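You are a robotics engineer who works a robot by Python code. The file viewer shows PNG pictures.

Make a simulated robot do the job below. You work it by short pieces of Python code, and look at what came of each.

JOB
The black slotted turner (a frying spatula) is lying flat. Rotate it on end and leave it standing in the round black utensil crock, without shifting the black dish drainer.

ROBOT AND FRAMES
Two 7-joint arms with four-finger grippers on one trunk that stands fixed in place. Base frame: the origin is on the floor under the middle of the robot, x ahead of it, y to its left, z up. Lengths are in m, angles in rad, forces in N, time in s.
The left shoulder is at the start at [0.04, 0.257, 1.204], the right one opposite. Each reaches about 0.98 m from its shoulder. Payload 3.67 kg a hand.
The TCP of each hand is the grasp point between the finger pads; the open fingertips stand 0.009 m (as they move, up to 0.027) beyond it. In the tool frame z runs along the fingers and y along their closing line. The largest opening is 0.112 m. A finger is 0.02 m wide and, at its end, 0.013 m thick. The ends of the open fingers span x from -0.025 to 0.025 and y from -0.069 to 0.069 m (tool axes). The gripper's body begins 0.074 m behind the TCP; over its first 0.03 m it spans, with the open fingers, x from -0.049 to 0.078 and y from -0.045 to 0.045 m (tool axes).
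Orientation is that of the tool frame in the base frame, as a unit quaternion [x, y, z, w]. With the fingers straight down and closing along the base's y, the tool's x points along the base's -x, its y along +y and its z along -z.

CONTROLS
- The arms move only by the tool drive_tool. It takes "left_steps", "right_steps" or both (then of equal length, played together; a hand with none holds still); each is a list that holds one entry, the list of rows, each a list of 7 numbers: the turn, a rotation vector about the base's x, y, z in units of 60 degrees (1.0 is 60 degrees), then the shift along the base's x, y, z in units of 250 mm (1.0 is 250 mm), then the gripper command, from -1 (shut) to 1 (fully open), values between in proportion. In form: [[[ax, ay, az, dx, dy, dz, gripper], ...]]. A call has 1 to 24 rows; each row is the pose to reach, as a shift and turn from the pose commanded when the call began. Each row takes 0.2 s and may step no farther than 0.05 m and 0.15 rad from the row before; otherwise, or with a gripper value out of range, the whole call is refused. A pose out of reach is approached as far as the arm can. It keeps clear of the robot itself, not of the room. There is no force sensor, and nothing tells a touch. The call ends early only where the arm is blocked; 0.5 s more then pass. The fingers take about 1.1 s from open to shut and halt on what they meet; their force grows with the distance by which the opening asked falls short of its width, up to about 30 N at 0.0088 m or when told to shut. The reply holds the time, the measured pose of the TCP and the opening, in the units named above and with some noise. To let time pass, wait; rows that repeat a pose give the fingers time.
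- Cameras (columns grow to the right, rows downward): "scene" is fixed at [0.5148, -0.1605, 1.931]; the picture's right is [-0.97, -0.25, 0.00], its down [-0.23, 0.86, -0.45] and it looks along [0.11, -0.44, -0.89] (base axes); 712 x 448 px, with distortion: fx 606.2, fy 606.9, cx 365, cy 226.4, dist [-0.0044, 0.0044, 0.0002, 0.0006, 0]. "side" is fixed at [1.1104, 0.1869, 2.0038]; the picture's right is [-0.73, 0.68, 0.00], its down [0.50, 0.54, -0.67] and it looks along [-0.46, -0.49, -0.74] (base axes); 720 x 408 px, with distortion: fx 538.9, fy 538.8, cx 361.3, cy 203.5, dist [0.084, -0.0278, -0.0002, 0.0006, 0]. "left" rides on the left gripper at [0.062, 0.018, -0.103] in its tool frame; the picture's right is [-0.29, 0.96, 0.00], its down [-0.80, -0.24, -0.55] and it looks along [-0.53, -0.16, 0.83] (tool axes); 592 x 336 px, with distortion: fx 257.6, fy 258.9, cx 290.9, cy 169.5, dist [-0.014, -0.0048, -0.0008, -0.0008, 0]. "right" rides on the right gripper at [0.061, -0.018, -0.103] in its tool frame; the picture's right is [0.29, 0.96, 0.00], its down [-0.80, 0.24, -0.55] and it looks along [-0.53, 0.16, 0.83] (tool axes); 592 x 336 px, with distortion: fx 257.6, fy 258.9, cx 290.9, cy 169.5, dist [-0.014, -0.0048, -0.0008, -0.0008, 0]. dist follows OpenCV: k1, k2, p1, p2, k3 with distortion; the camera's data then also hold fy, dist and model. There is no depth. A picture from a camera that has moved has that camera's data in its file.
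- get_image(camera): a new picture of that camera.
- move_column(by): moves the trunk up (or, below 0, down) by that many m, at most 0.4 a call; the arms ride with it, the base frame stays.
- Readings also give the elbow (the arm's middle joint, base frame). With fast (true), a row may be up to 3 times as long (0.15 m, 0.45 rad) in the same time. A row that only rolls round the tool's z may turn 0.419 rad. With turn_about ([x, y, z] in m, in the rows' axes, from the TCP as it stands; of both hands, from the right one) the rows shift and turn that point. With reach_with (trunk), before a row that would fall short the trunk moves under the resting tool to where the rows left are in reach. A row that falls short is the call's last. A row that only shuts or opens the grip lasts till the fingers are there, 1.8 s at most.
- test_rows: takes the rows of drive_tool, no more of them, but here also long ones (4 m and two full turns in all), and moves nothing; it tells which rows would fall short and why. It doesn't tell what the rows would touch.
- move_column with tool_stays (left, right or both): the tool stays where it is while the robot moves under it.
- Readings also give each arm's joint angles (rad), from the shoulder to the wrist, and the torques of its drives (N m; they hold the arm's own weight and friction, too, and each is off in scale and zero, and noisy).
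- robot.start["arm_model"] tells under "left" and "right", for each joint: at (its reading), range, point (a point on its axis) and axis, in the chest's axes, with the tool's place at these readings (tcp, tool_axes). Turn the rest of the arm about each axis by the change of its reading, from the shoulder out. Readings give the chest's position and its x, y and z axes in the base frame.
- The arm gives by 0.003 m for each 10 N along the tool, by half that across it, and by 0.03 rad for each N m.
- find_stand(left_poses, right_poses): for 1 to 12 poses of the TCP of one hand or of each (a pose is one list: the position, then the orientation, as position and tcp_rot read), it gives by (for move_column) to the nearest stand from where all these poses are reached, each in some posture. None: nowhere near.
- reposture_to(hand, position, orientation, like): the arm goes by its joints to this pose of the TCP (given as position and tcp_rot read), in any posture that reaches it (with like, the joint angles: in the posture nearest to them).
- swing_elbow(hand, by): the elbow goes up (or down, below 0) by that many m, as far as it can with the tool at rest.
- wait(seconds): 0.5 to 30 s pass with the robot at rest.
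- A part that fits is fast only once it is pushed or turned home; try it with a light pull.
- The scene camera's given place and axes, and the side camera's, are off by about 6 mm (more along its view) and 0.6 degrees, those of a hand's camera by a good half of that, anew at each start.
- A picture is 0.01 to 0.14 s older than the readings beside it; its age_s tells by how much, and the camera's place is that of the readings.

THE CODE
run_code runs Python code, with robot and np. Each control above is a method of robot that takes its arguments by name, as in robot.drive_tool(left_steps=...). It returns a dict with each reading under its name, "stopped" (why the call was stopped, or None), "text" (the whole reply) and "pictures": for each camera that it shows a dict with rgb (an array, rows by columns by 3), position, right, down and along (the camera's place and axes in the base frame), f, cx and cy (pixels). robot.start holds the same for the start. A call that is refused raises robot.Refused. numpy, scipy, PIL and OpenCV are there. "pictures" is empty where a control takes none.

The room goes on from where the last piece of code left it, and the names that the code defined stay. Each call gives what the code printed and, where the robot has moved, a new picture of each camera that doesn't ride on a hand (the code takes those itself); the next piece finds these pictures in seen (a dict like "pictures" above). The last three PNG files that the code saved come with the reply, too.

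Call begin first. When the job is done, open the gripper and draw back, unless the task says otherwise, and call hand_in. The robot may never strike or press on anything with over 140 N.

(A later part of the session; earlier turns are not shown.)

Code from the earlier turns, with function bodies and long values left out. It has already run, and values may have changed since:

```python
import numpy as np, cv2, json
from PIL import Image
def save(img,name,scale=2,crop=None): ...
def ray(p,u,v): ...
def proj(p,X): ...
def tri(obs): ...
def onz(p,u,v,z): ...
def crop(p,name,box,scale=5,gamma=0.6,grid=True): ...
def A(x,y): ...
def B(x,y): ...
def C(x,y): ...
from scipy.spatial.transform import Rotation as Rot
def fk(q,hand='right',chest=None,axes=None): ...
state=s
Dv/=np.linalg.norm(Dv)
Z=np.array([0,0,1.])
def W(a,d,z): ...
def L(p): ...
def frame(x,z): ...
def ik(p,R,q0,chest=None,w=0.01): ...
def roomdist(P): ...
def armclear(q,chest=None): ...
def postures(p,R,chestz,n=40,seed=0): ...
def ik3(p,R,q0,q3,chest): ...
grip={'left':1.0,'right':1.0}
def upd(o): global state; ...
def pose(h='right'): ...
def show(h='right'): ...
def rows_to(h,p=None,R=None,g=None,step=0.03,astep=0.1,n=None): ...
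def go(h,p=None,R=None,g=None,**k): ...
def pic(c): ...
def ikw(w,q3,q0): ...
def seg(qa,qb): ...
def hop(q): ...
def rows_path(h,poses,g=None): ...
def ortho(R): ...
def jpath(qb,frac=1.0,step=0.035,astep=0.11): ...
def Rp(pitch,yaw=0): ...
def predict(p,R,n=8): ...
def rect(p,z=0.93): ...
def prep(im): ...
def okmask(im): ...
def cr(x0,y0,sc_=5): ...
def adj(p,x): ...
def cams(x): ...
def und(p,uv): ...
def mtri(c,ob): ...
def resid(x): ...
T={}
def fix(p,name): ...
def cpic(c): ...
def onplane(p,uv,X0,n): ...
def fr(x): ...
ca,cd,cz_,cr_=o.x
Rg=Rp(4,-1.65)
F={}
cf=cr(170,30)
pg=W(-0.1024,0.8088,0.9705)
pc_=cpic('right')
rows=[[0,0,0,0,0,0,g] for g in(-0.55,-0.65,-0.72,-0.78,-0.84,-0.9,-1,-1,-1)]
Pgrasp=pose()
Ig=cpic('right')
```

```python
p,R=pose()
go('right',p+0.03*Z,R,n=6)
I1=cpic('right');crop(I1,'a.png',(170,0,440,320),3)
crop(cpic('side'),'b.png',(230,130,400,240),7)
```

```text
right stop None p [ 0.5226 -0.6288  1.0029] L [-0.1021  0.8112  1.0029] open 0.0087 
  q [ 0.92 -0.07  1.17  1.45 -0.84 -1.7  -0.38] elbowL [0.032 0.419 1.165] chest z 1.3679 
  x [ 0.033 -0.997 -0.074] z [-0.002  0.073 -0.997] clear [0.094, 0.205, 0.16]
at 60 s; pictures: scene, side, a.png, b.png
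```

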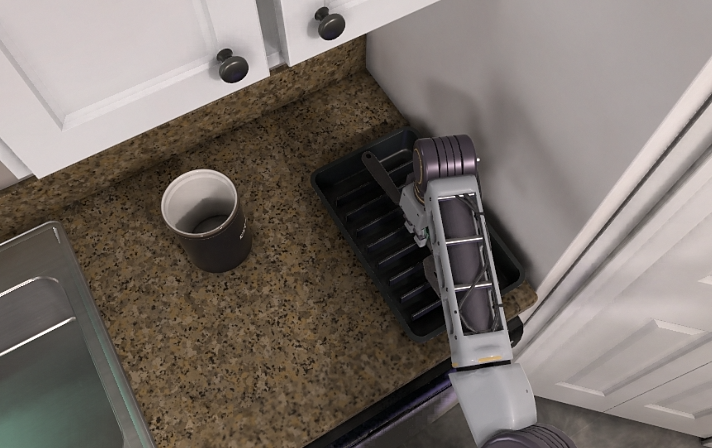

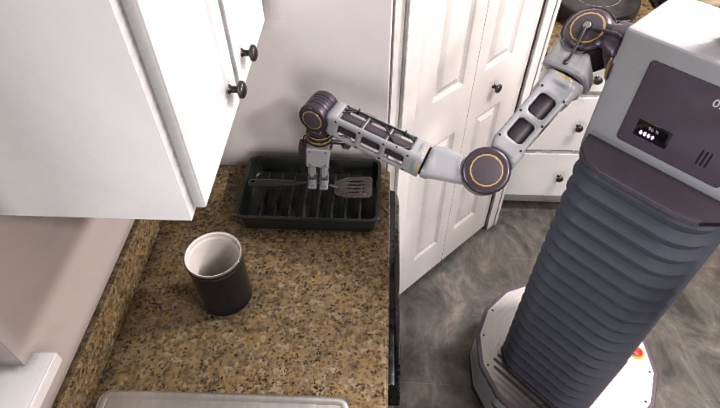

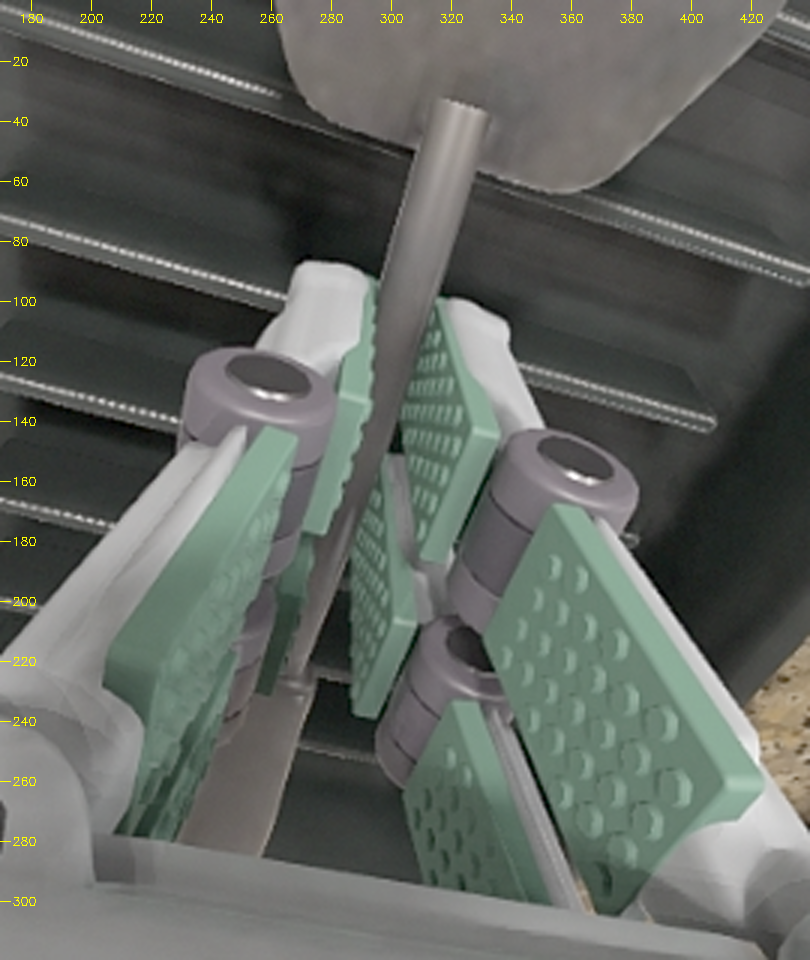

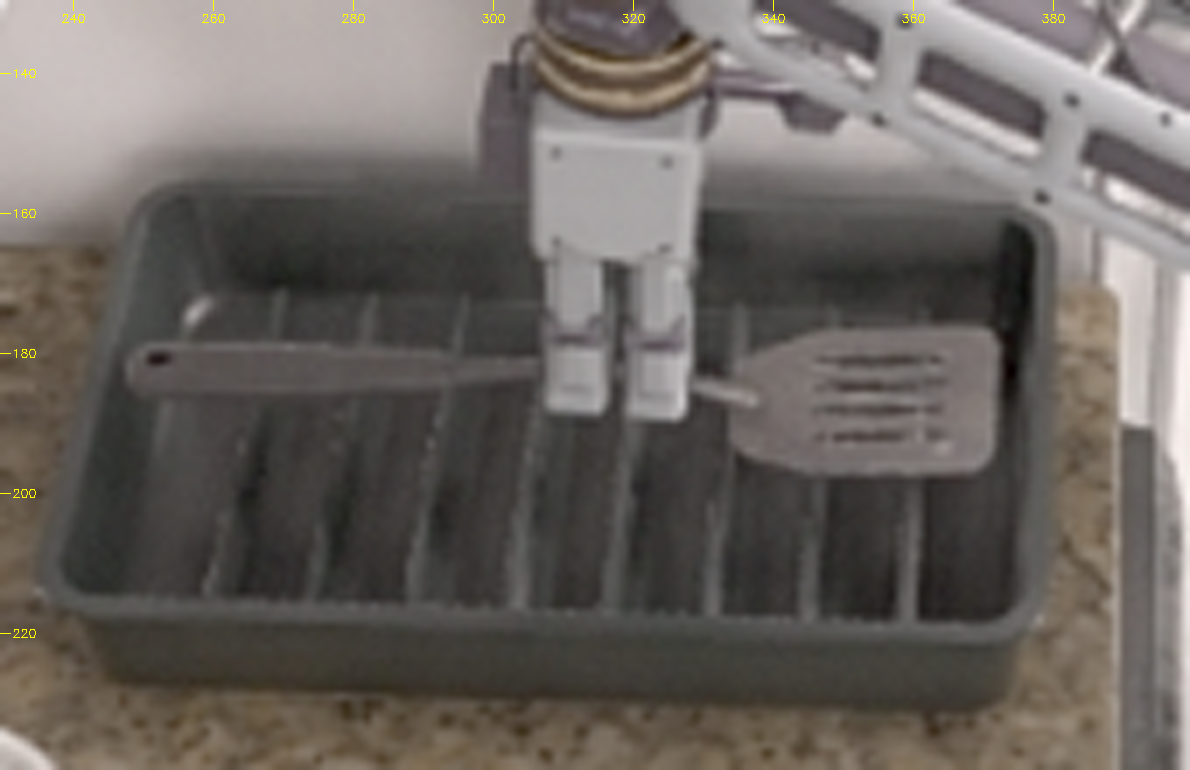

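```python
pG,RG=Pgrasp
tw=[W(-0.1077,1.000,0.950),W(-0.094,0.97,0.951),W(-0.120,0.97,0.951),W(-0.094,0.92,0.953),W(-0.116,0.92,0.953),W(-0.1036,0.876,0.954),W(-0.103,0.85,0.958),W(-0.1028,0.83,0.9585),W(-0.1017,0.80,0.957),W(-0.1008,0.76,0.946),W(-0.06,0.74,0.947),W(-0.14,0.738,0.947),W(-0.058,0.669,0.95),W(-0.138,0.667,0.95)]
TT=np.array([RG.T@(x-pG) for x in tw]);print(TT.round(4))
def Rr(pitch,yaw,roll): return Rp(pitch,yaw)@Rot.from_rotvec([0,0,np.radians(roll)]).as_matrix()
hb=np.array([[x,y,z] for x in(-0.05,0.08) for y in(-0.045,0.045) for z in(-0.074,-0.13)]+[[x,y,z] for x in(-0.027,0.027) for y in(-0.025,0.025) for z in(0.025,-0.02)])
def objclear(p,R):
    P=p+TT@R.T;H=p+hb@R.T
    out=[]
    for Q in (P,H):
        w,c,n=roomdist(Q);l=L(Q);r_=np.hypot(l[:,0]-ca,l[:,1]-cd)
        cro=np.hypot(np.maximum(np.abs(r_-0.0565)-0.0035,0),np.maximum(l[:,2]-cz_,0))
        dr=np.linalg.norm(np.maximum(np.maximum(np.array([-0.22,0.64,0.9])-l,l-np.array([0.015,1.03,0.985])),0),axis=1)
        out+= [w.min(),c.min(),cro.min(),dr.min(),(l[:,2]-0.914).min()]
    return np.array(out)
def interp(keys,step=0.025,astep=0.08):
    out=[]
    for k0,k1 in zip(keys,keys[1:]):
        k0=np.array(k0,float);k1=np.array(k1,float)
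        n=int(np.ceil(max(np.linalg.norm(k1[:3]-k0[:3])/step,np.radians(np.linalg.norm(k1[3:]-k0[3:]))/astep,1)))
        out.append([(W(*k[:3]),Rr(*k[3:])) for k in [k0+(k1-k0)*t for t in np.arange(1,n+1)/n]])
    return out
def sim(keys,q=None):
    q=np.array(state['right_joint angles']) if q is None else q
    for sg,k in zip(interp(keys),keys[1:]):
        cl=[];oc=[];em=0;dq=0
        for p,R in sg:
            q2,e=ik(p,R,q);dq=max(dq,np.abs(q2-q).max());q=q2;em=max(em,e);cl.append(armclear(q));oc.append(objclear(p,R))
        print(np.round(k,3).tolist(),len(sg),'q',q.round(2),'e%.3f dq%.2f'%(em,dq),'arm',np.min(cl,0),'\n      turner',np.min(oc,0)[:5].round(3),'hand',np.min(oc,0)[5:].round(3),'elb',L(fk(q)[2][3]).round(2))
def keyfor(endL,pitch,yaw,roll):
    R=Rr(pitch,yaw,roll);p=W(*endL)-R@TT[0];return [*L(p),pitch,yaw,roll]
for sgn in (1,-1):
  for yaw in (0,):
    print('roll',sgn,'yaw',yaw)
    keys=[[-0.102,0.811,1.003,4,-1.65,0],[-0.10,0.80,1.08,8,0,0],[0.10,0.74,1.15,25,0,0],[0.12,0.73,1.20,40,0,90*sgn],[0.16,0.73,1.24,60,yaw,180*sgn],
      keyfor((ca,0.90,1.10),120,yaw,180*sgn),keyfor((ca,cd,1.10),125,yaw,180*sgn),keyfor((ca,cd+0.015,1.03),112,yaw,180*sgn),keyfor((ca,cd+0.005,0.93),108,yaw,180*sgn)]
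    sim(keys)
```

```text
[[-0.1881  0.0009  0.0356]
 [-0.1578  0.0136  0.0324]
 [-0.1587 -0.0123  0.0325]
 [-0.1081  0.012   0.0267]
 [-0.1088 -0.01    0.0268]
 [-0.0647  0.001   0.0225]
 [-0.039   0.0007  0.0166]
 [-0.0191  0.0003  0.0146]
 [ 0.0109  0.0004  0.0139]
 [ 0.0516 -0.      0.022 ]
 [ 0.0728  0.0401  0.0194]
 [ 0.0722 -0.0399  0.0194]
 [ 0.1434  0.0398  0.0112]
 [ 0.1428 -0.0402  0.0112]]
roll 1 yaw 0
[-0.1, 0.8, 1.08, 8.0, 0.0, 0.0] 4 q [ 0.97 -0.11  1.09  1.59 -0.87 -1.79 -0.45] e0.000 dq0.04 arm [0.099 0.174 0.177] 
      turner [0.06  0.314 0.228 0.011 0.082] hand [0.053 0.191 0.241 0.01  0.081] elb [0.05 0.42 1.18]
[0.1, 0.74, 1.15, 25.0, 0.0, 0.0] 9 q [ 0.75 -0.4   0.6   1.82 -0.82 -1.72 -0.05] e0.000 dq0.10 arm [0.122 0.183 0.241] 
      turner [0.082 0.188 0.134 0.067 0.138] hand [0.077 0.188 0.197 0.074 0.145] elb [0.1  0.3  1.15]
[0.12, 0.73, 1.2, 40.0, 0.0, 90.0] 20 q [ 0.62 -0.4   0.4   1.96 -0.81 -1.6   1.61] e0.000 dq0.08 arm [0.3   0.243 0.299] 
      turner [0.132 0.169 0.148 0.113 0.165] hand [0.242 0.187 0.198 0.147 0.203] elb [0.08 0.28 1.12]
[0.16, 0.73, 1.24, 60.0, 0.0, 180.0] 21 q [ 0.52 -0.4   0.31  2.06 -0.68 -1.34  3.  ] e0.246 dq0.08 arm [0.305 0.251 0.335] 
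      turner [0.134 0.094 0.225 0.097 0.145] hand [0.267 0.172 0.228 0.198 0.251] elb [0.06 0.26 1.1 ]
[0.198, 0.775, 1.245, 120.0, 0.0, 180.0] 14 q [ 0.31 -0.21  0.18  1.6   0.78  0.57  1.87] e0.282 dq1.34 arm [0.305 0.254 0.197] 
      turner [0.323 0.095 0.058 0.163 0.136] hand [0.318 0.172 0.214 0.205 0.223] elb [-0.02  0.26  1.05]
[0.198, 0.875, 1.234, 125.0, 0.0, 180.0] 5 q [0.53 0.04 0.14 1.18 0.74 0.73 2.12] e0.000 dq0.10 arm [0.272 0.235 0.164] 
      turner [0.358 0.103 0.026 0.215 0.186] hand [0.353 0.122 0.137 0.192 0.204] elb [-0.03  0.37  1.08]
[0.198, 0.923, 1.191, 112.0, 0.0, 180.0] 3 q [ 0.61 -0.02  0.27  1.08  0.84  0.58  2.01] e0.000 dq0.05 arm [0.275 0.237 0.165] 
      turner [0.358 0.07  0.038 0.184 0.116] hand [0.353 0.131 0.093 0.177 0.182] elb [-0.01  0.37  1.1 ]
[0.198, 0.925, 1.098, 108.0, 0.0, 180.0] 4 q [0.62 0.03 0.22 0.86 0.82 0.69 2.15] e0.000 dq0.06 arm [0.272 0.262 0.094] 
      turner [0.358 0.088 0.    0.169 0.016] hand [0.353 0.183 0.005 0.14  0.096] elb [-0.02  0.38  1.1 ]
roll -1 yaw 0
[-0.1, 0.8, 1.08, 8.0, 0.0, 0.0] 4 q [ 0.97 -0.11  1.09  1.59 -0.87 -1.79 -0.45] e0.000 dq0.04 arm [0.099 0.174 0.177] 
      turner [0.06  0.314 0.228 0.011 0.082] hand [0.053 0.191 0.241 0.01  0.081] elb [0.05 0.42 1.18]
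[0.1, 0.74, 1.15, 25.0, 0.0, 0.0] 9 q [ 0.75 -0.4   0.6   1.82 -0.82 -1.72 -0.05] e0.000 dq0.10 arm [0.122 0.183 0.241] 
      turner [0.082 0.188 0.134 0.067 0.138] hand [0.077 0.188 0.197 0.074 0.145] elb [0.1  0.3  1.15]
[0.12, 0.73, 1.2, 40.0, 0.0, -90.0] 20 q [ 0.53 -0.12  0.21  1.96 -0.57 -1.77 -1.32] e0.000 dq0.07 arm [0.298 0.243 0.299] 
      turner [0.168 0.17  0.139 0.104 0.165] hand [0.221 0.187 0.2   0.147 0.203] elb [0.01 0.33 1.08]
[0.16, 0.73, 1.24, 60.0, 0.0, -180.0] 21 q [ 0.49  0.36 -0.21  2.   -0.37 -1.71 -2.39] e0.000 dq0.05 arm [0.184 0.259 0.24 ] 
      turner [0.176 0.096 0.232 0.162 0.145] hand [0.238 0.172 0.228 0.199 0.251] elb [-0.12  0.42  1.09]
[0.198, 0.775, 1.245, 120.0, 0.0, -180.0] 14 q [ 0.46  0.56 -0.58  1.6  -1.38 -1.23 -1.53] e0.000 dq0.09 arm [0.131 0.269 0.199] 
      turner [0.323 0.095 0.058 0.163 0.136] hand [0.318 0.172 0.214 0.205 0.223] elb [-0.18  0.44  1.11]
[0.198, 0.875, 1.234, 125.0, 0.0, -180.0] 5 q [ 0.66  0.53 -0.63  1.18 -1.51 -1.15 -1.22] e0.000 dq0.10 arm [0.13  0.235 0.172] 
      turner [0.358 0.103 0.026 0.215 0.186] hand [0.353 0.122 0.137 0.192 0.204] elb [-0.13  0.47  1.14]
[0.198, 0.923, 1.191, 112.0, 0.0, -180.0] 3 q [ 0.69  0.49 -0.57  1.08 -1.34 -1.01 -1.29] e0.000 dq0.06 arm [0.143 0.237 0.172] 
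      turner [0.358 0.07  0.038 0.184 0.116] hand [0.353 0.131 0.093 0.177 0.182] elb [-0.12  0.47  1.14]
[0.198, 0.925, 1.098, 108.0, 0.0, -180.0] 4 q [ 0.7   0.41 -0.62  0.86 -1.39 -1.03 -1.12] e0.000 dq0.06 arm [0.156 0.262 0.094] 
      turner [0.358 0.088 0.    0.169 0.016] hand [0.353 0.183 0.005 0.14  0.096] elb [-0.09  0.46  1.13]
at 60 s; pictures: none, as the robot has not moved
```

```python
def runkeys(keys,**kw):
    for sg in interp(keys,**kw):
        for i in range(0,len(sg),24):
            o=upd(robot.drive_tool(right_steps=[rows_path('right',sg[i:i+24])]));show()
            q=np.array(o['right_joint angles'])
            if o['stopped'] or 'out of reach' in o['text'] or armclear(q)[0]<0.088 or o['right_opening']<0.004:
                print('HALT',o['text']);return False
    return True
K=[[-0.102,0.811,1.003,4,-1.65,0],[-0.098,0.805,1.08,7,0,0],[0.10,0.76,1.15,25,0,0],[0.13,0.74,1.20,40,0,-90]]
runkeys(K)
crop(cpic('right'),'a.png',(170,0,440,320),3)
```

```text
right stop None p [ 0.5199 -0.6208  1.0781] L [-0.0981  0.8038  1.0781] open 0.0087 
  q [ 0.98 -0.1   1.1   1.58 -0.89 -1.8  -0.46] elbowL [0.048 0.421 1.184] chest z 1.3674 
  x [-0.008 -0.993 -0.119] z [-0.002  0.119 -0.993] clear [0.098, 0.169, 0.237]
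right stop None p [ 0.6238 -0.444   1.1499] L [0.102  0.7589 1.1499] open 0.0087 
  q [ 0.74 -0.3   0.55  1.78 -0.73 -1.77  0.01] elbowL [0.075 0.325 1.135] chest z 1.3688 
  x [ 0.003 -0.906 -0.423] z [-0.004  0.423 -0.906] clear [0.294, 0.227, 0.301]
right stop None p [ 0.6294 -0.4121  1.2004] L [0.1291 0.7412 1.2004] open 0.0087 
  q [ 0.53  0.05  0.11  1.92 -0.41 -1.84 -1.18] elbowL [-0.038  0.367  1.081] chest z 1.37 
  x [-1.    -0.005 -0.001] z [-0.002  0.639 -0.769] clear [0.268, 0.25, 0.275]
at 68 s; pictures: scene, side, a.png
```

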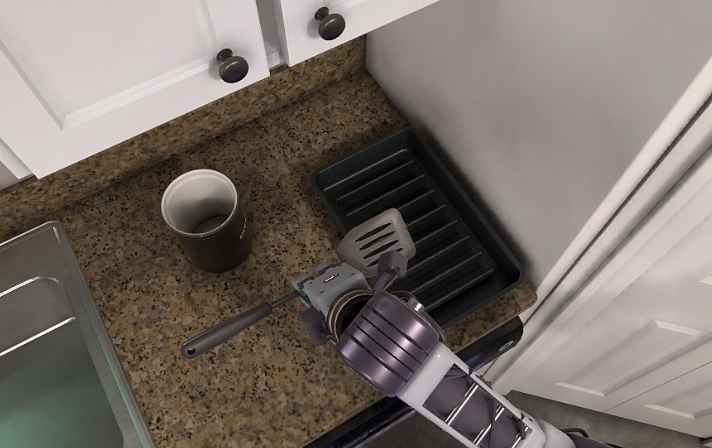

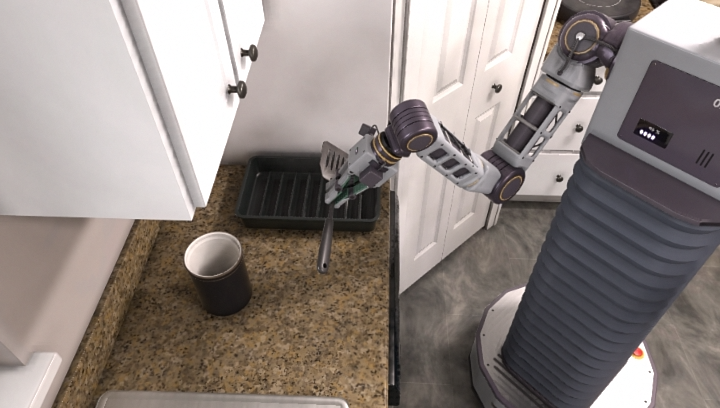

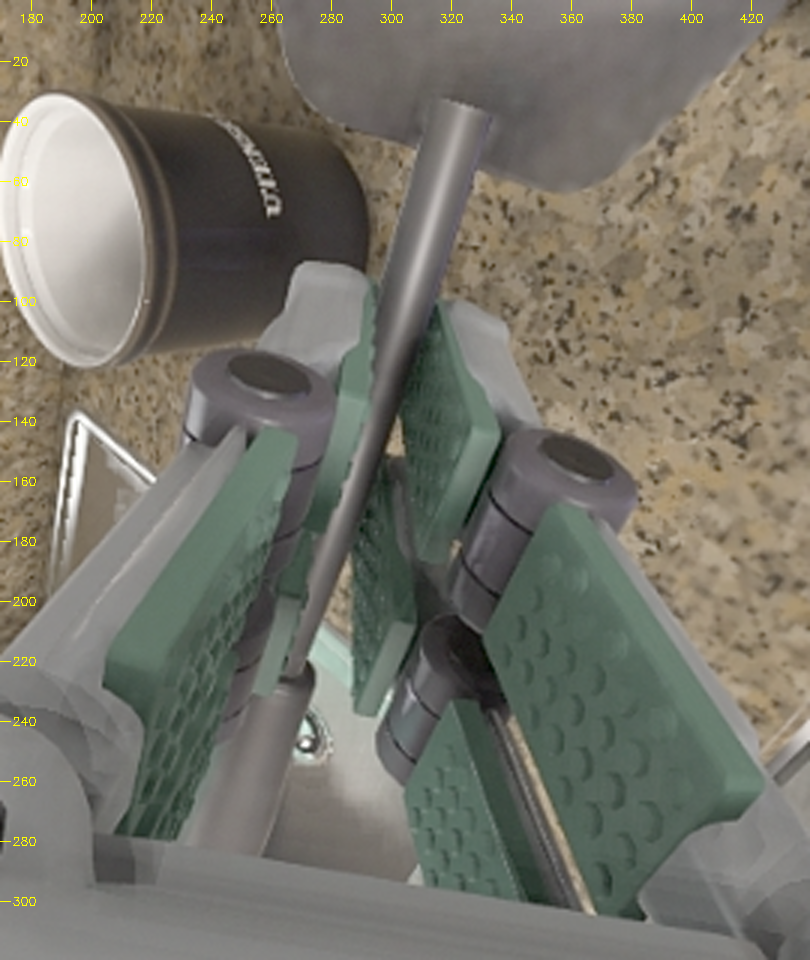

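```python
K=[[0.13,0.74,1.20,40,0,-90],[0.17,0.74,1.22,58,0,-135],[0.20,0.74,1.23,75,0,-180],[0.20,0.75,1.235,95,0,-180]]
sim(K)
runkeys(K)
def overlay(c,name,box,scale=4):
    pc_=cpic(c);p,R=pose();P=proj(pc_,p+TT@R.T)
    th=np.linspace(0,2*np.pi,24);Q=proj(pc_,[W(ca+cr_*np.cos(t),cd+cr_*np.sin(t),cz_) for t in th])
    crop(pc_,name,box,scale);a=np.array(Image.open(name))
    for pts,col in((P,(255,0,0)),(Q,(0,200,255))):
        for u,v in pts: cv2.circle(a,(int((u-box[0]+.5)*scale),int((v-box[1]+.5)*scale)),2,col,-1)
    Image.fromarray(a).save(name);return pc_
overlay('scene','a.png',(130,150,400,420));overlay('side','b.png',(170,110,420,350))
```

```text
[0.17, 0.74, 1.22, 58.0, 0.0, -135.0] 11 q [ 0.48  0.3  -0.18  1.94 -0.4  -1.66 -1.63] e0.000 dq0.04 arm [0.205 0.253 0.247] 
      turner [0.188 0.119 0.224 0.184 0.174] hand [0.251 0.179 0.219 0.204 0.251] elb [-0.11  0.4   1.09]
[0.2, 0.74, 1.23, 75.0, 0.0, -180.0] 11 q [ 0.53  0.53 -0.49  1.9  -0.48 -1.57 -2.08] e0.000 dq0.04 arm [0.137 0.269 0.236] 
      turner [0.249 0.101 0.219 0.191 0.125] hand [0.286 0.18  0.23  0.247 0.263] elb [-0.16  0.45  1.12]
[0.2, 0.75, 1.235, 95.0, 0.0, -180.0] 5 q [ 0.5   0.61 -0.6   1.84 -0.82 -1.41 -1.86] e0.000 dq0.07 arm [0.116 0.291 0.237] 
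      turner [0.36  0.113 0.15  0.191 0.126] hand [0.355 0.191 0.222 0.236 0.26 ] elb [-0.18  0.45  1.12]
right stop None p [ 0.6557 -0.3817  1.2207] L [0.1693 0.7396 1.2207] open 0.0087 
  q [ 0.47  0.3  -0.18  1.96 -0.39 -1.68 -1.64] elbowL [-0.107  0.406  1.086] chest z 1.3697 
  x [-0.705  0.38   0.599] z [ 0.006  0.848 -0.531] clear [0.203, 0.267, 0.247]
right stop None p [ 0.6776 -0.3596  1.23  ] L [0.2004 0.7405 1.23  ] open 0.0087 
  q [ 0.53  0.53 -0.48  1.92 -0.48 -1.58 -2.09] elbowL [-0.158  0.45   1.118] chest z 1.3698 
  x [0.    0.261 0.965] z [-0.002  0.965 -0.261] clear [0.136, 0.288, 0.237]
right stop None p [ 0.684  -0.3664  1.2335] L [0.1998 0.7498 1.2335] open 0.0087 
  q [ 0.49  0.61 -0.6   1.86 -0.82 -1.42 -1.86] elbowL [-0.185  0.451  1.12 ] chest z 1.3698 
  x [ 0.    -0.091  0.996] z [-0.001  0.996  0.091] clear [0.114, 0.299, 0.238]
at 75 s; pictures: scene, side, a.png, b.png
```

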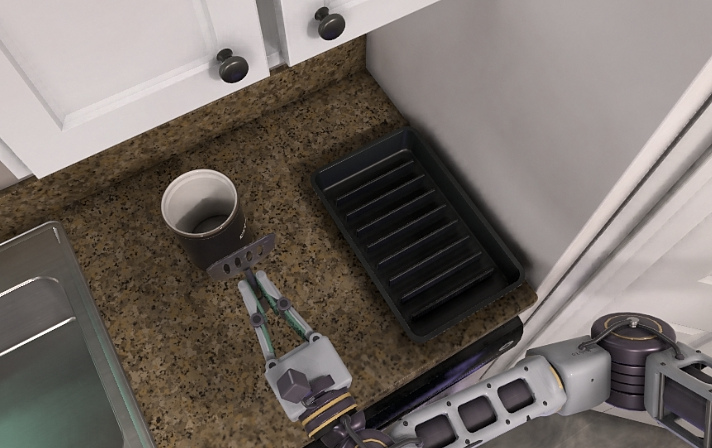

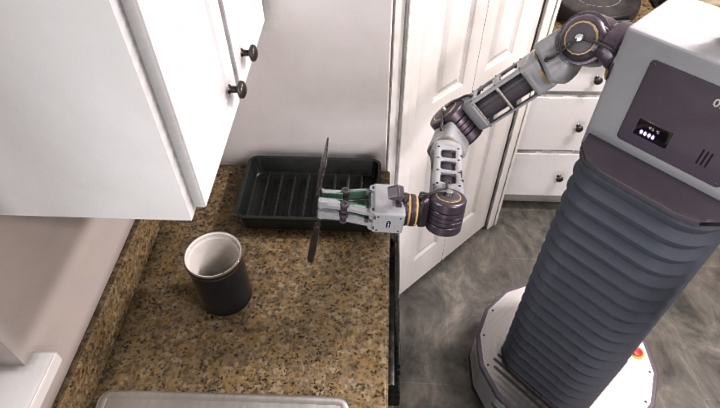

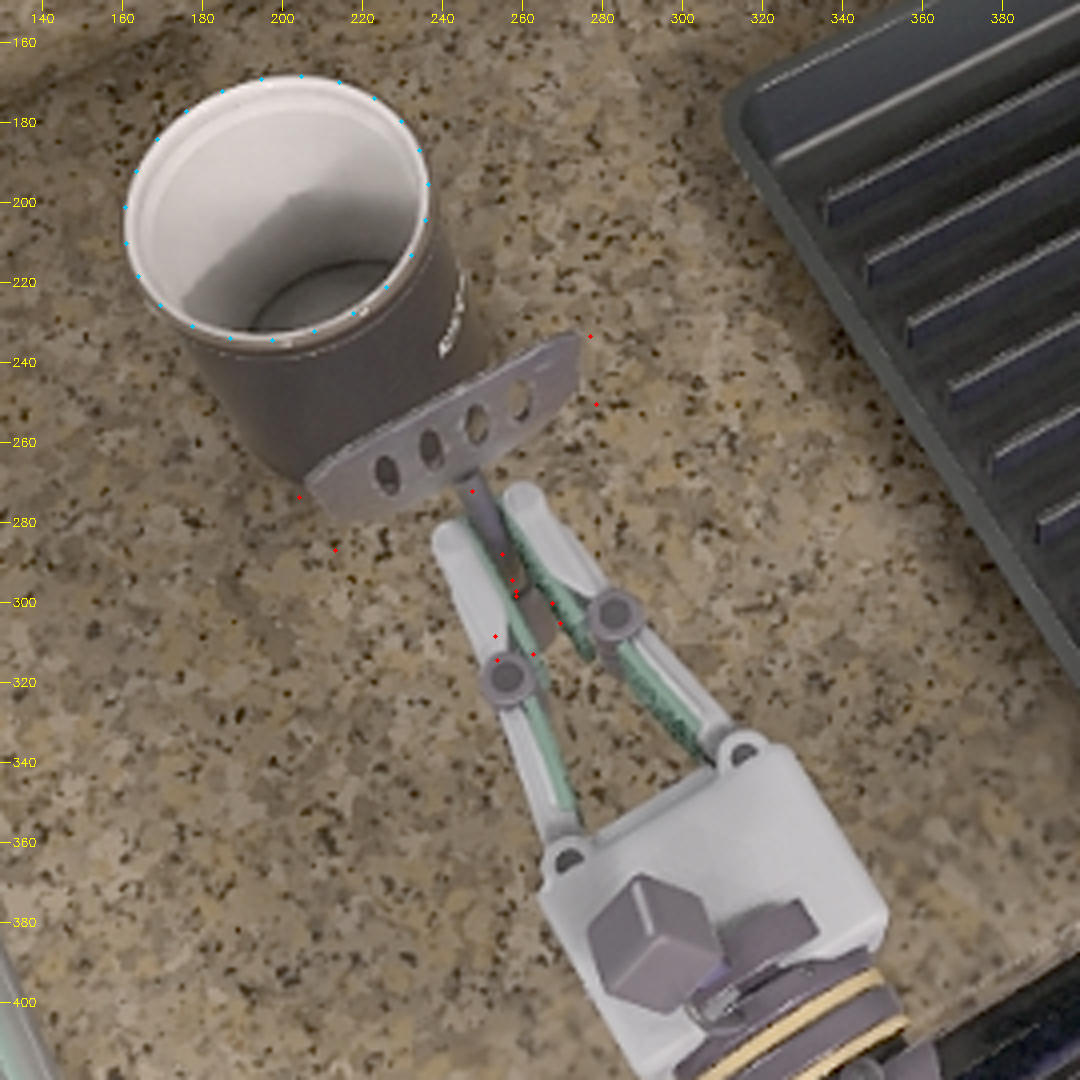

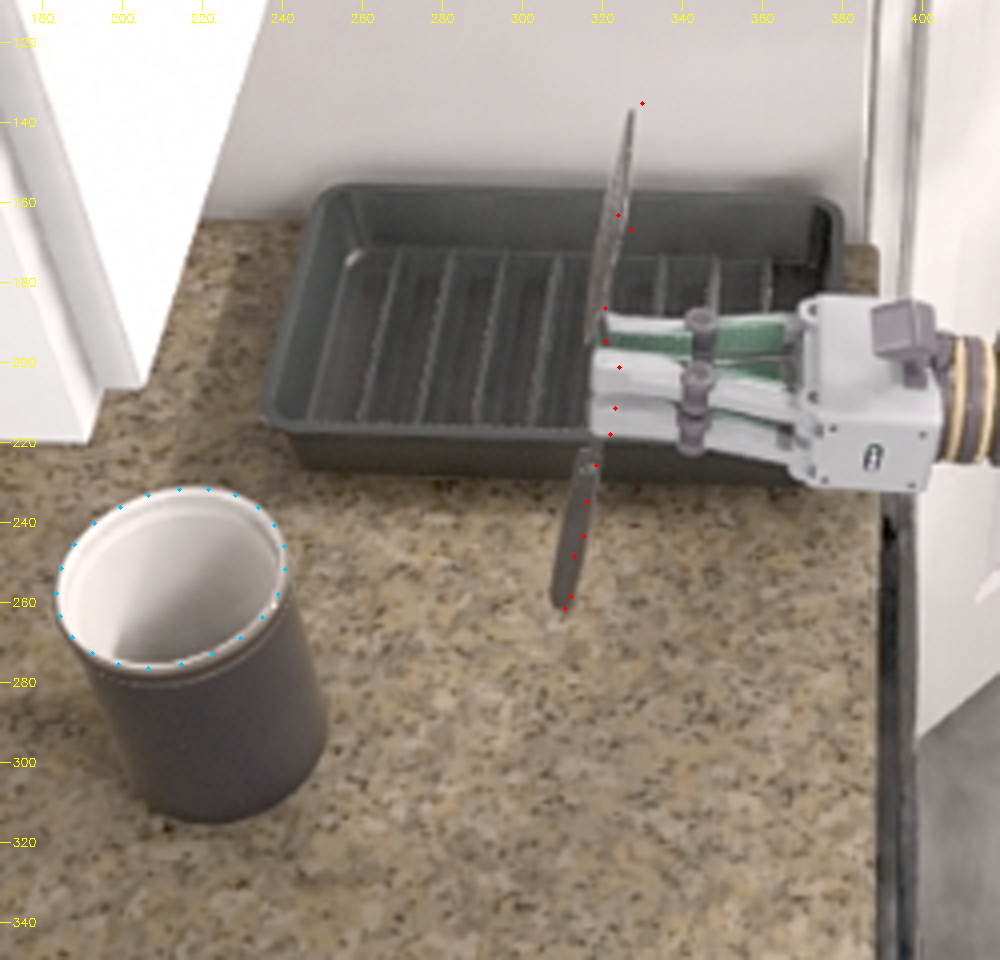

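```python
o=upd(robot.swing_elbow(hand='right',by=-0.035));show()
TT0=TT.copy()
cl_=np.array([[-0.1881,0.0009,0.037],[-0.158,0.001,0.0335],[-0.108,0.001,0.028],[-0.0647,0.001,0.0235],[-0.039,0.0007,0.0176],[-0.019,0,0.0156],[0.011,0,0.015],[0.0516,0,0.023]])
xs_=np.arange(-0.185,0.05,0.005);zz=np.interp(xs_,cl_[:,0],cl_[:,2])
dense=[]
for x,z in zip(xs_,zz):
    hw,ht=(0.013,0.007) if x<-0.064 else (0.005,0.003)
    dense+=[[x,sy*hw,z+sz*ht] for sy in(-1,1) for sz in(-1,1)]
TT=np.r_[cl_[:1],TT0[1:],np.array(dense)]
hb=np.array([[x,y,z] for x in(-0.05,0.08) for y in(-0.045,0,0.045) for z in(-0.074,-0.13)]+[[x,y,z] for x in(-0.026,0.026) for y in(-0.02,0,0.02) for z in np.arange(-0.07,0.026,0.005)])
p,R=pose()
KI=[[*L(p),95,0,-180],keyfor((ca,0.89,1.105),118,0,-180),keyfor((ca,cd+0.005,1.10),119,0,-180),keyfor((ca,cd+0.014,1.045),111,0,-180),keyfor((ca,cd+0.010,0.99),101,0,-180),keyfor((ca,cd+0.003,0.945),97,0,-180),keyfor((ca,cd+0.002,0.930),97,0,-180)]
sim(KI)
```

```text
right stop None p [ 0.6843 -0.366   1.2331] L [0.2003 0.7497 1.2331] open 0.0087 
  q [ 0.4   0.48 -0.46  1.86 -0.92 -1.32 -1.95] elbowL [-0.166  0.417  1.09 ] chest z 1.3698 
  x [ 0.001 -0.087  0.996] z [0.    0.996 0.087] clear [0.152, 0.299, 0.24]
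[0.198, 0.769, 1.254, 118.0, 0.0, -180.0] 6 q [ 0.46  0.57 -0.57  1.64 -1.32 -1.24 -1.58] e0.000 dq0.07 arm [0.129 0.288 0.213] 
      turner [0.358 0.142 0.068 0.187 0.142] hand [0.353 0.171 0.22  0.214 0.235] elb [-0.18  0.44  1.11]
[0.198, 0.893, 1.247, 119.0, 0.0, -180.0] 5 q [ 0.67  0.54 -0.59  1.22 -1.37 -1.08 -1.33] e0.000 dq0.10 arm [0.128 0.21  0.204] 
      turner [0.358 0.067 0.026 0.205 0.185] hand [0.353 0.105 0.135 0.207 0.226] elb [-0.13  0.47  1.15]
[0.198, 0.924, 1.207, 111.0, 0.0, -180.0] 2 q [ 0.7   0.5  -0.57  1.12 -1.28 -1.01 -1.35] e0.000 dq0.05 arm [0.141 0.217 0.193] 
      turner [0.358 0.054 0.029 0.18  0.131] hand [0.353 0.124 0.099 0.189 0.2  ] elb [-0.12  0.47  1.15]
[0.198, 0.95, 1.168, 101.0, 0.0, -180.0] 3 q [ 0.72  0.47 -0.52  1.04 -1.13 -0.92 -1.43] e0.000 dq0.05 arm [0.15 0.23 0.19] 
      turner [0.358 0.055 0.025 0.17  0.076] hand [0.353 0.159 0.066 0.176 0.18 ] elb [-0.11  0.47  1.15]
[0.198, 0.955, 1.127, 97.0, 0.0, -180.0] 2 q [ 0.72  0.44 -0.52  0.97 -1.11 -0.9  -1.41] e0.000 dq0.04 arm [0.161 0.258 0.165] 
      turner [0.358 0.094 0.018 0.169 0.031] hand [0.353 0.178 0.026 0.158 0.148] elb [-0.1   0.47  1.15]
[0.198, 0.954, 1.112, 97.0, 0.0, -180.0] 1 q [ 0.72  0.43 -0.54  0.93 -1.14 -0.9  -1.36] e0.000 dq0.05 arm [0.169 0.289 0.15 ] 
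      turner [0.358 0.129 0.014 0.169 0.016] hand [0.353 0.208 0.011 0.151 0.133] elb [-0.09  0.47  1.14]
at 76 s; pictures: scene, side
```

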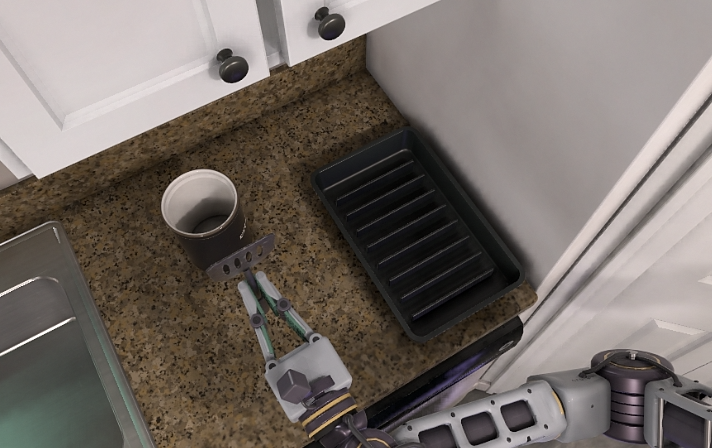

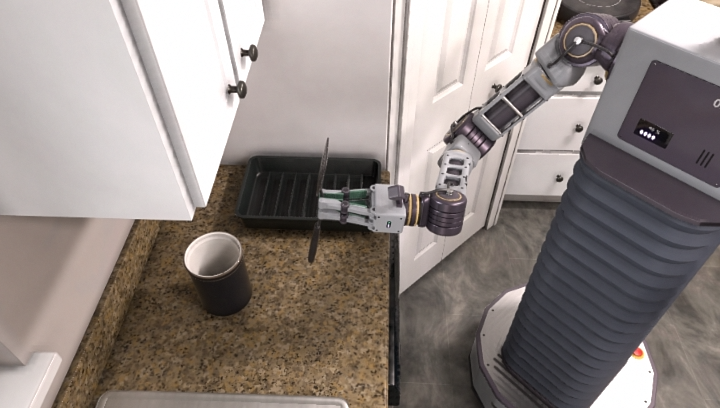

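```python
runkeys(KI[:3],step=0.02,astep=0.06)
TTd=TT;TT=TT0
overlay('scene','a.png',(130,130,370,400));overlay('side','b.png',(160,110,400,340))
TT=TTd
```

```text
right stop None p [ 0.6962 -0.3824  1.2557] L [0.1964 0.7696 1.2557] open 0.0087 
  q [ 0.44  0.57 -0.56  1.67 -1.32 -1.24 -1.6 ] elbowL [-0.181  0.439  1.105] chest z 1.3698 
  x [ 0.002 -0.47   0.883] z [-0.001  0.883  0.47 ] clear [0.127, 0.287, 0.217]
right stop None p [ 0.7882 -0.4651  1.2471] L [0.1989 0.8933 1.2471] open 0.0087 
  q [ 0.66  0.54 -0.57  1.25 -1.38 -1.08 -1.35] elbowL [-0.135  0.469  1.14 ] chest z 1.3698 
  x [-0.001 -0.483  0.876] z [-0.     0.876  0.483] clear [0.134, 0.207, 0.209]
at 79 s; pictures: scene, side, a.png, b.png
```

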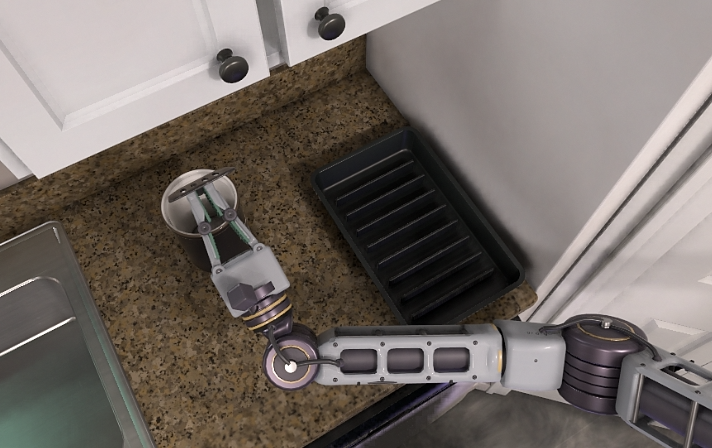

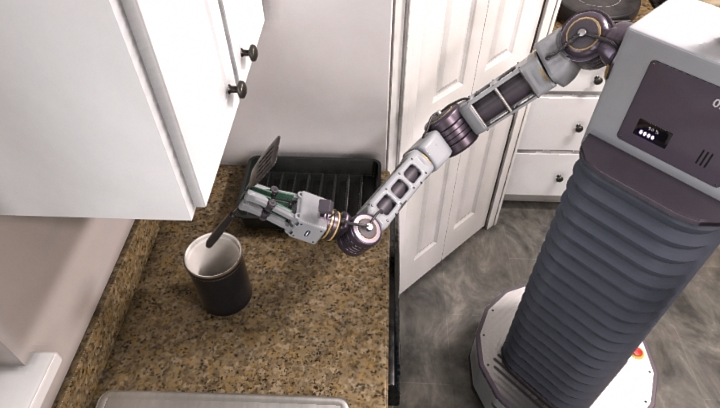

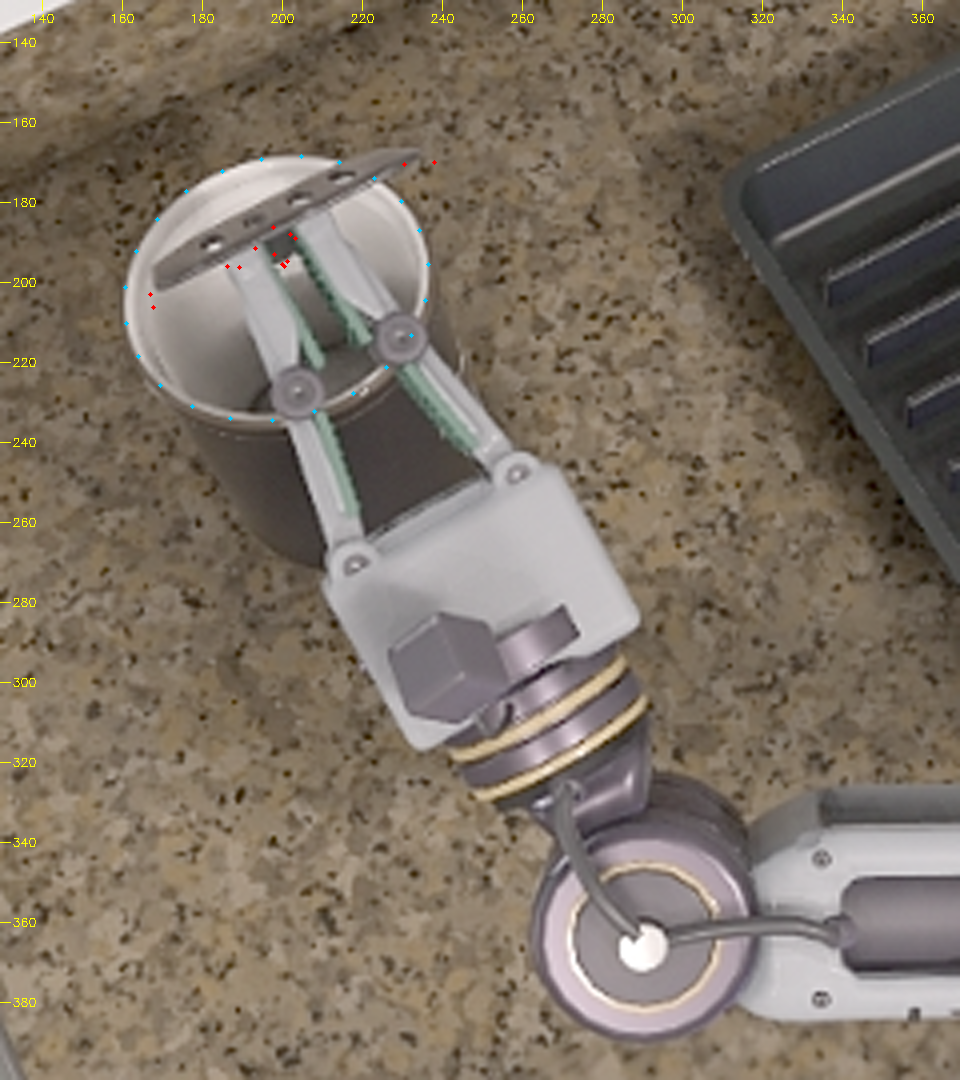

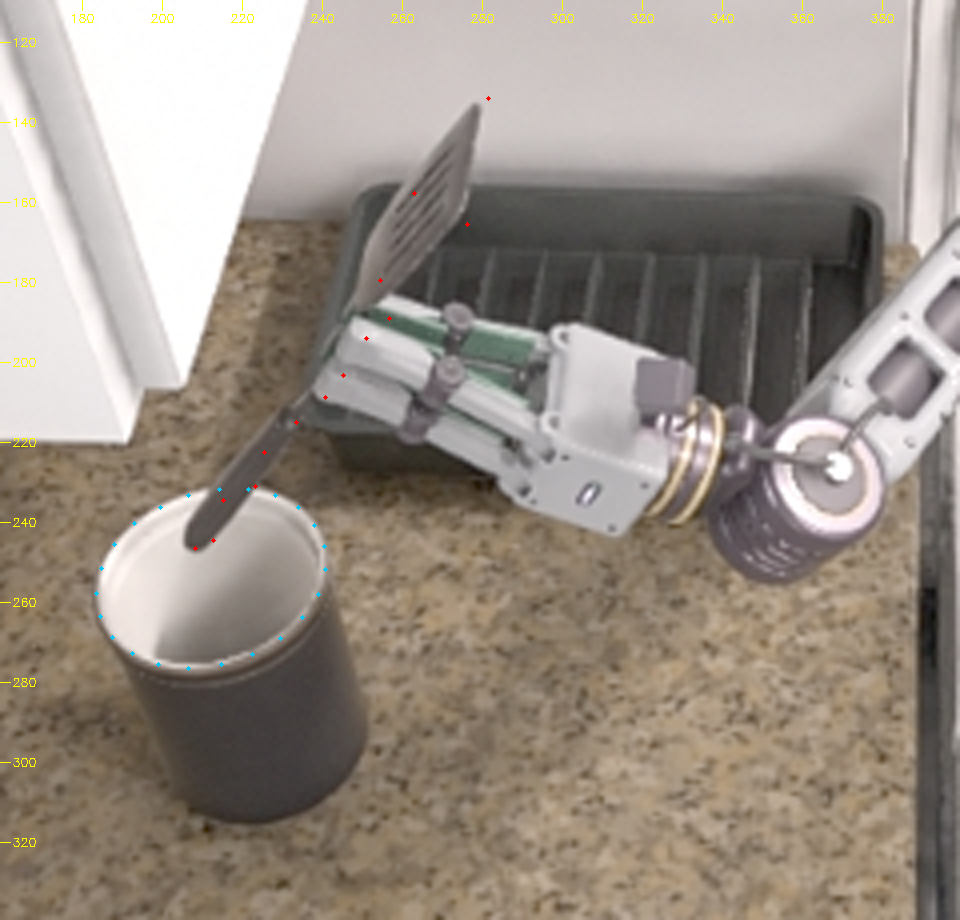

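```python
runkeys(KI[2:6],step=0.012,astep=0.04)
TT=TT0
overlay('side','b.png',(160,130,400,340),5)
TT=TTd
I2=cpic('right');crop(I2,'a.png',(110,0,470,320),3)
print(state['right_joint torques'])
p,R=pose();print('end',L(p+R@TT[0]).round(4),objclear(p,R).round(3))
```

```text
right stop None p [ 0.8098 -0.4857  1.2068] L [0.1986 0.9232 1.2068] open 0.0087 
  q [ 0.68  0.51 -0.55  1.15 -1.29 -1.01 -1.36] elbowL [-0.124  0.474  1.139] chest z 1.3691 
  x [ 0.003 -0.364  0.931] z [0.001 0.931 0.364] clear [0.146, 0.224, 0.194]
right stop None p [ 0.8301 -0.5046  1.1671] L [0.1987 0.9509 1.1671] open 0.0087 
  q [ 0.7   0.47 -0.5   1.08 -1.14 -0.93 -1.45] elbowL [-0.11   0.471  1.141] chest z 1.3691 
  x [-0.004 -0.192  0.981] z [-0.004  0.981  0.192] clear [0.156, 0.238, 0.194]
right stop None p [ 0.8302 -0.5072  1.1254] L [0.1968 0.9528 1.1254] open 0.0087 
  q [ 0.69  0.45 -0.5   1.03 -1.11 -0.9  -1.44] elbowL [-0.104  0.465  1.139] chest z 1.3691 
  x [-0.001 -0.122  0.992] z [0.002 0.992 0.122] clear [0.162, 0.271, 0.169]
[35.42, 9.44, 7.5, 15.05, -1.14, 0.14, 0.28]
end [0.1963 1.0125 0.9432] [0.357 0.116 0.016 0.168 0.029 0.351 0.196 0.024 0.156 0.146]
at 83 s; pictures: scene, side, b.png, a.png
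```

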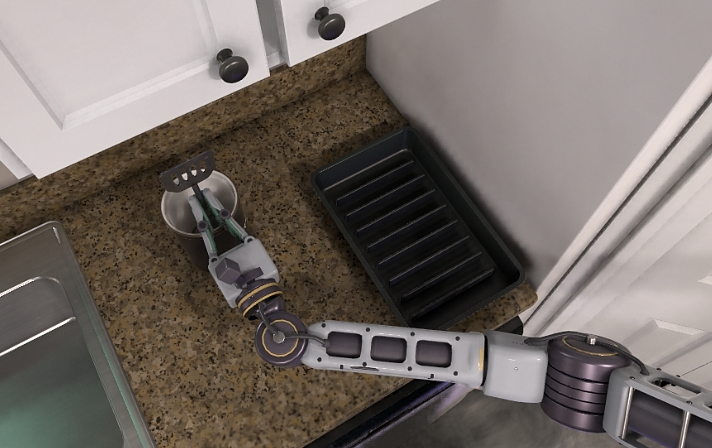

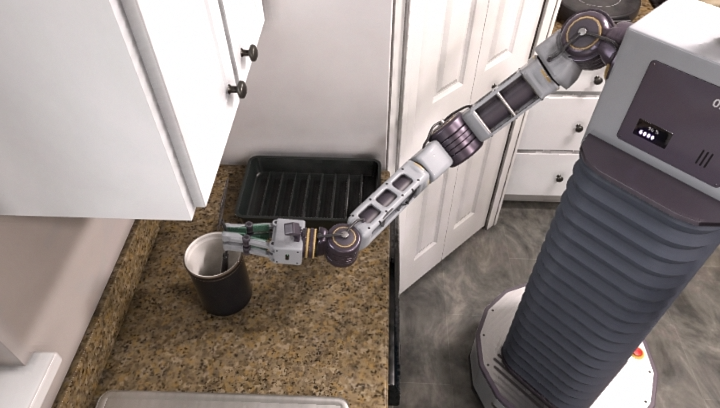

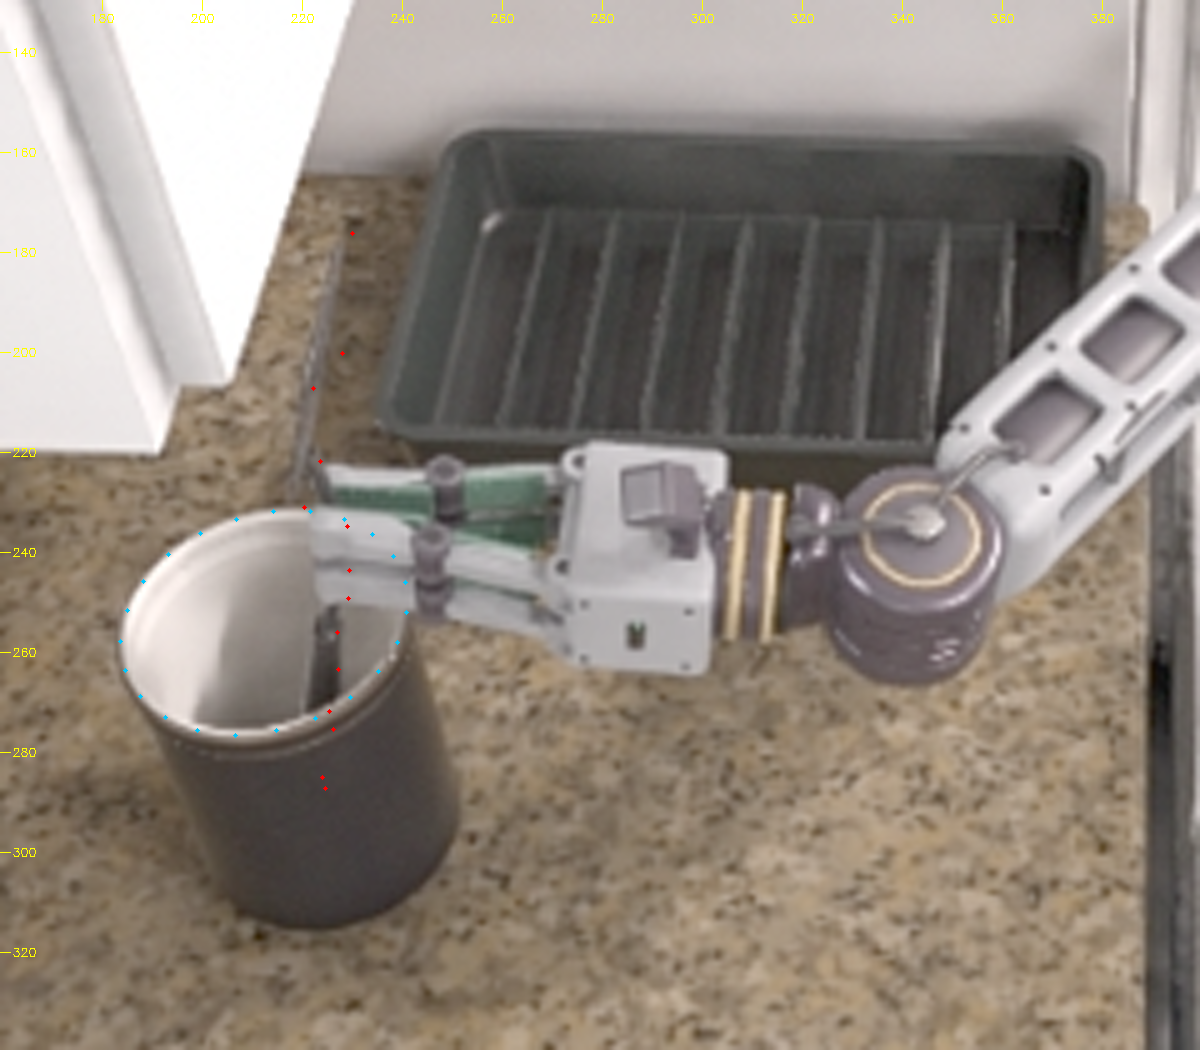

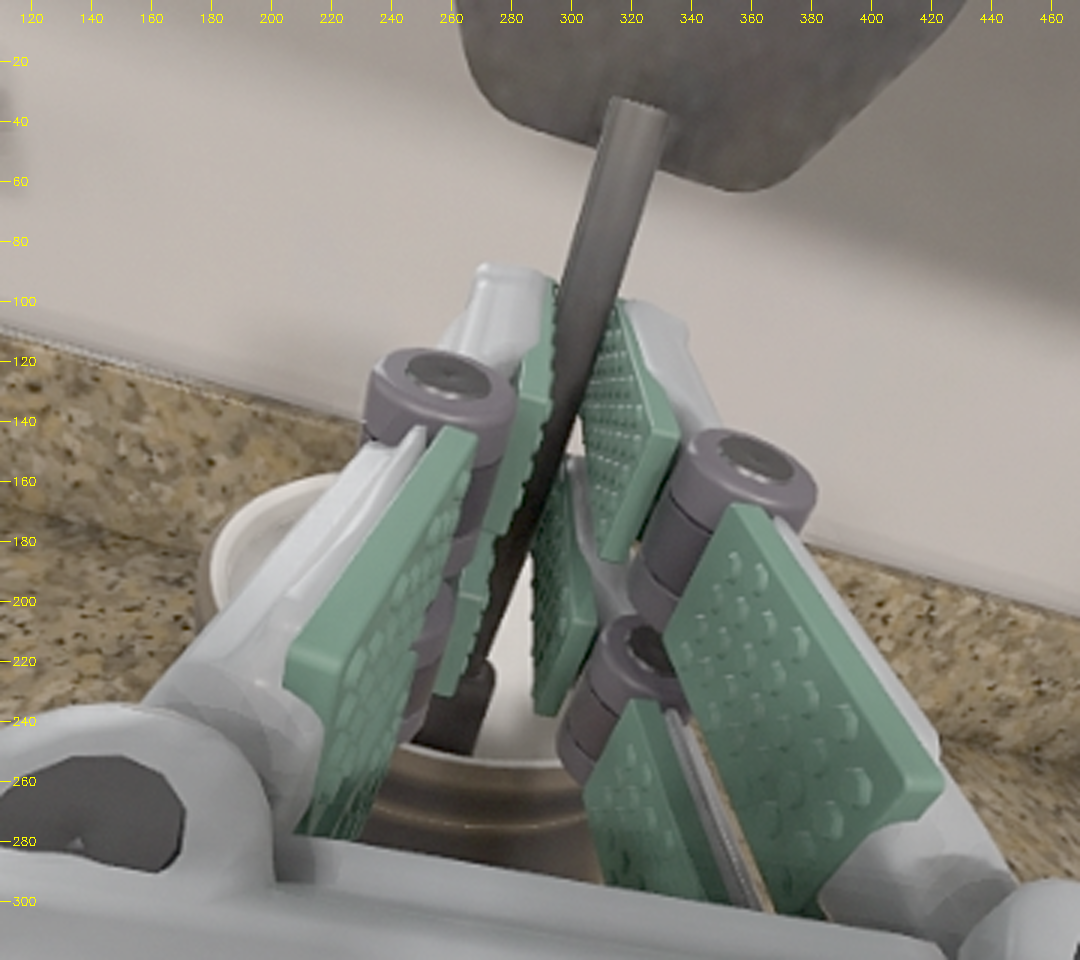

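```python
def bladepos(I):
    g=cv2.cvtColor(I['rgb'],cv2.COLOR_RGB2GRAY).astype(np.float32);g0=cv2.cvtColor(I2['rgb'],cv2.COLOR_RGB2GRAY).astype(np.float32)
    return np.round(cv2.phaseCorrelate(g0[5:85,255:400].copy(),g[5:85,255:400].copy(),cv2.createHanningWindow((145,80),cv2.CV_32F))[0],2)
k=keyfor((ca,cd+0.003,0.939),98,0,-180)
upd(robot.drive_tool(right_steps=[rows_to('right',W(*k[:3]),Rr(*k[3:]),n=2)]))
def rep():
    p,R=pose();print('end',L(p+R@TT[0]).round(4),'tq',state['right_joint torques'],'blade',bladepos(pic('right')),'clr',objclear(p,R)[[2,7]].round(3));return L(p+R@TT[0])[2],objclear(p,R)[7]
rep();t0=state['right_joint torques'][4]
for i in range(7):
    upd(robot.drive_tool(right_steps=[[[0,0,0,0,0,-0.0025/0.25,-1]]]))
    z,c=rep()
    if abs(state['right_joint torques'][4]-t0)>0.5 or z<0.9245 or c<0.006: break
crop(cpic('right'),'a.png',(110,0,470,320),3)
```

```text
end [0.1977 1.0143 0.9401] tq [36.08, 9.64, 7.13, 14.7, -1.15, -0.04, 0.32] blade [-0.03  0.03] clr [0.016 0.02 ]
end [0.1973 1.0154 0.9372] tq [35.97, 8.85, 6.56, 14.77, -1.14, 0.0, 0.29] blade [0.03 0.01] clr [0.016 0.017]
end [0.1976 1.0149 0.9352] tq [35.72, 9.2, 6.23, 14.62, -1.34, 0.01, 0.32] blade [0.01 0.02] clr [0.015 0.016]
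end [0.1965 1.0132 0.9326] tq [37.0, 8.44, 6.56, 14.52, -1.29, 0.06, 0.26] blade [-0.02 -0.01] clr [0.012 0.013]
end [0.1976 1.0138 0.9309] tq [36.52, 8.72, 6.5, 14.98, -1.3, -0.02, 0.35] blade [-0.04  0.02] clr [0.013 0.011]
end [0.1988 1.0135 0.9275] tq [35.95, 9.85, 6.38, 14.26, -1.23, 0.02, 0.38] blade [0.02 0.01] clr [0.011 0.008]
end [0.1981 1.0151 0.9255] tq [36.75, 8.62, 6.23, 14.8, -1.31, -0.05, 0.2] blade [ 0.01 -0.  ] clr [0.013 0.006]
at 88 s; pictures: scene, side, a.png
```

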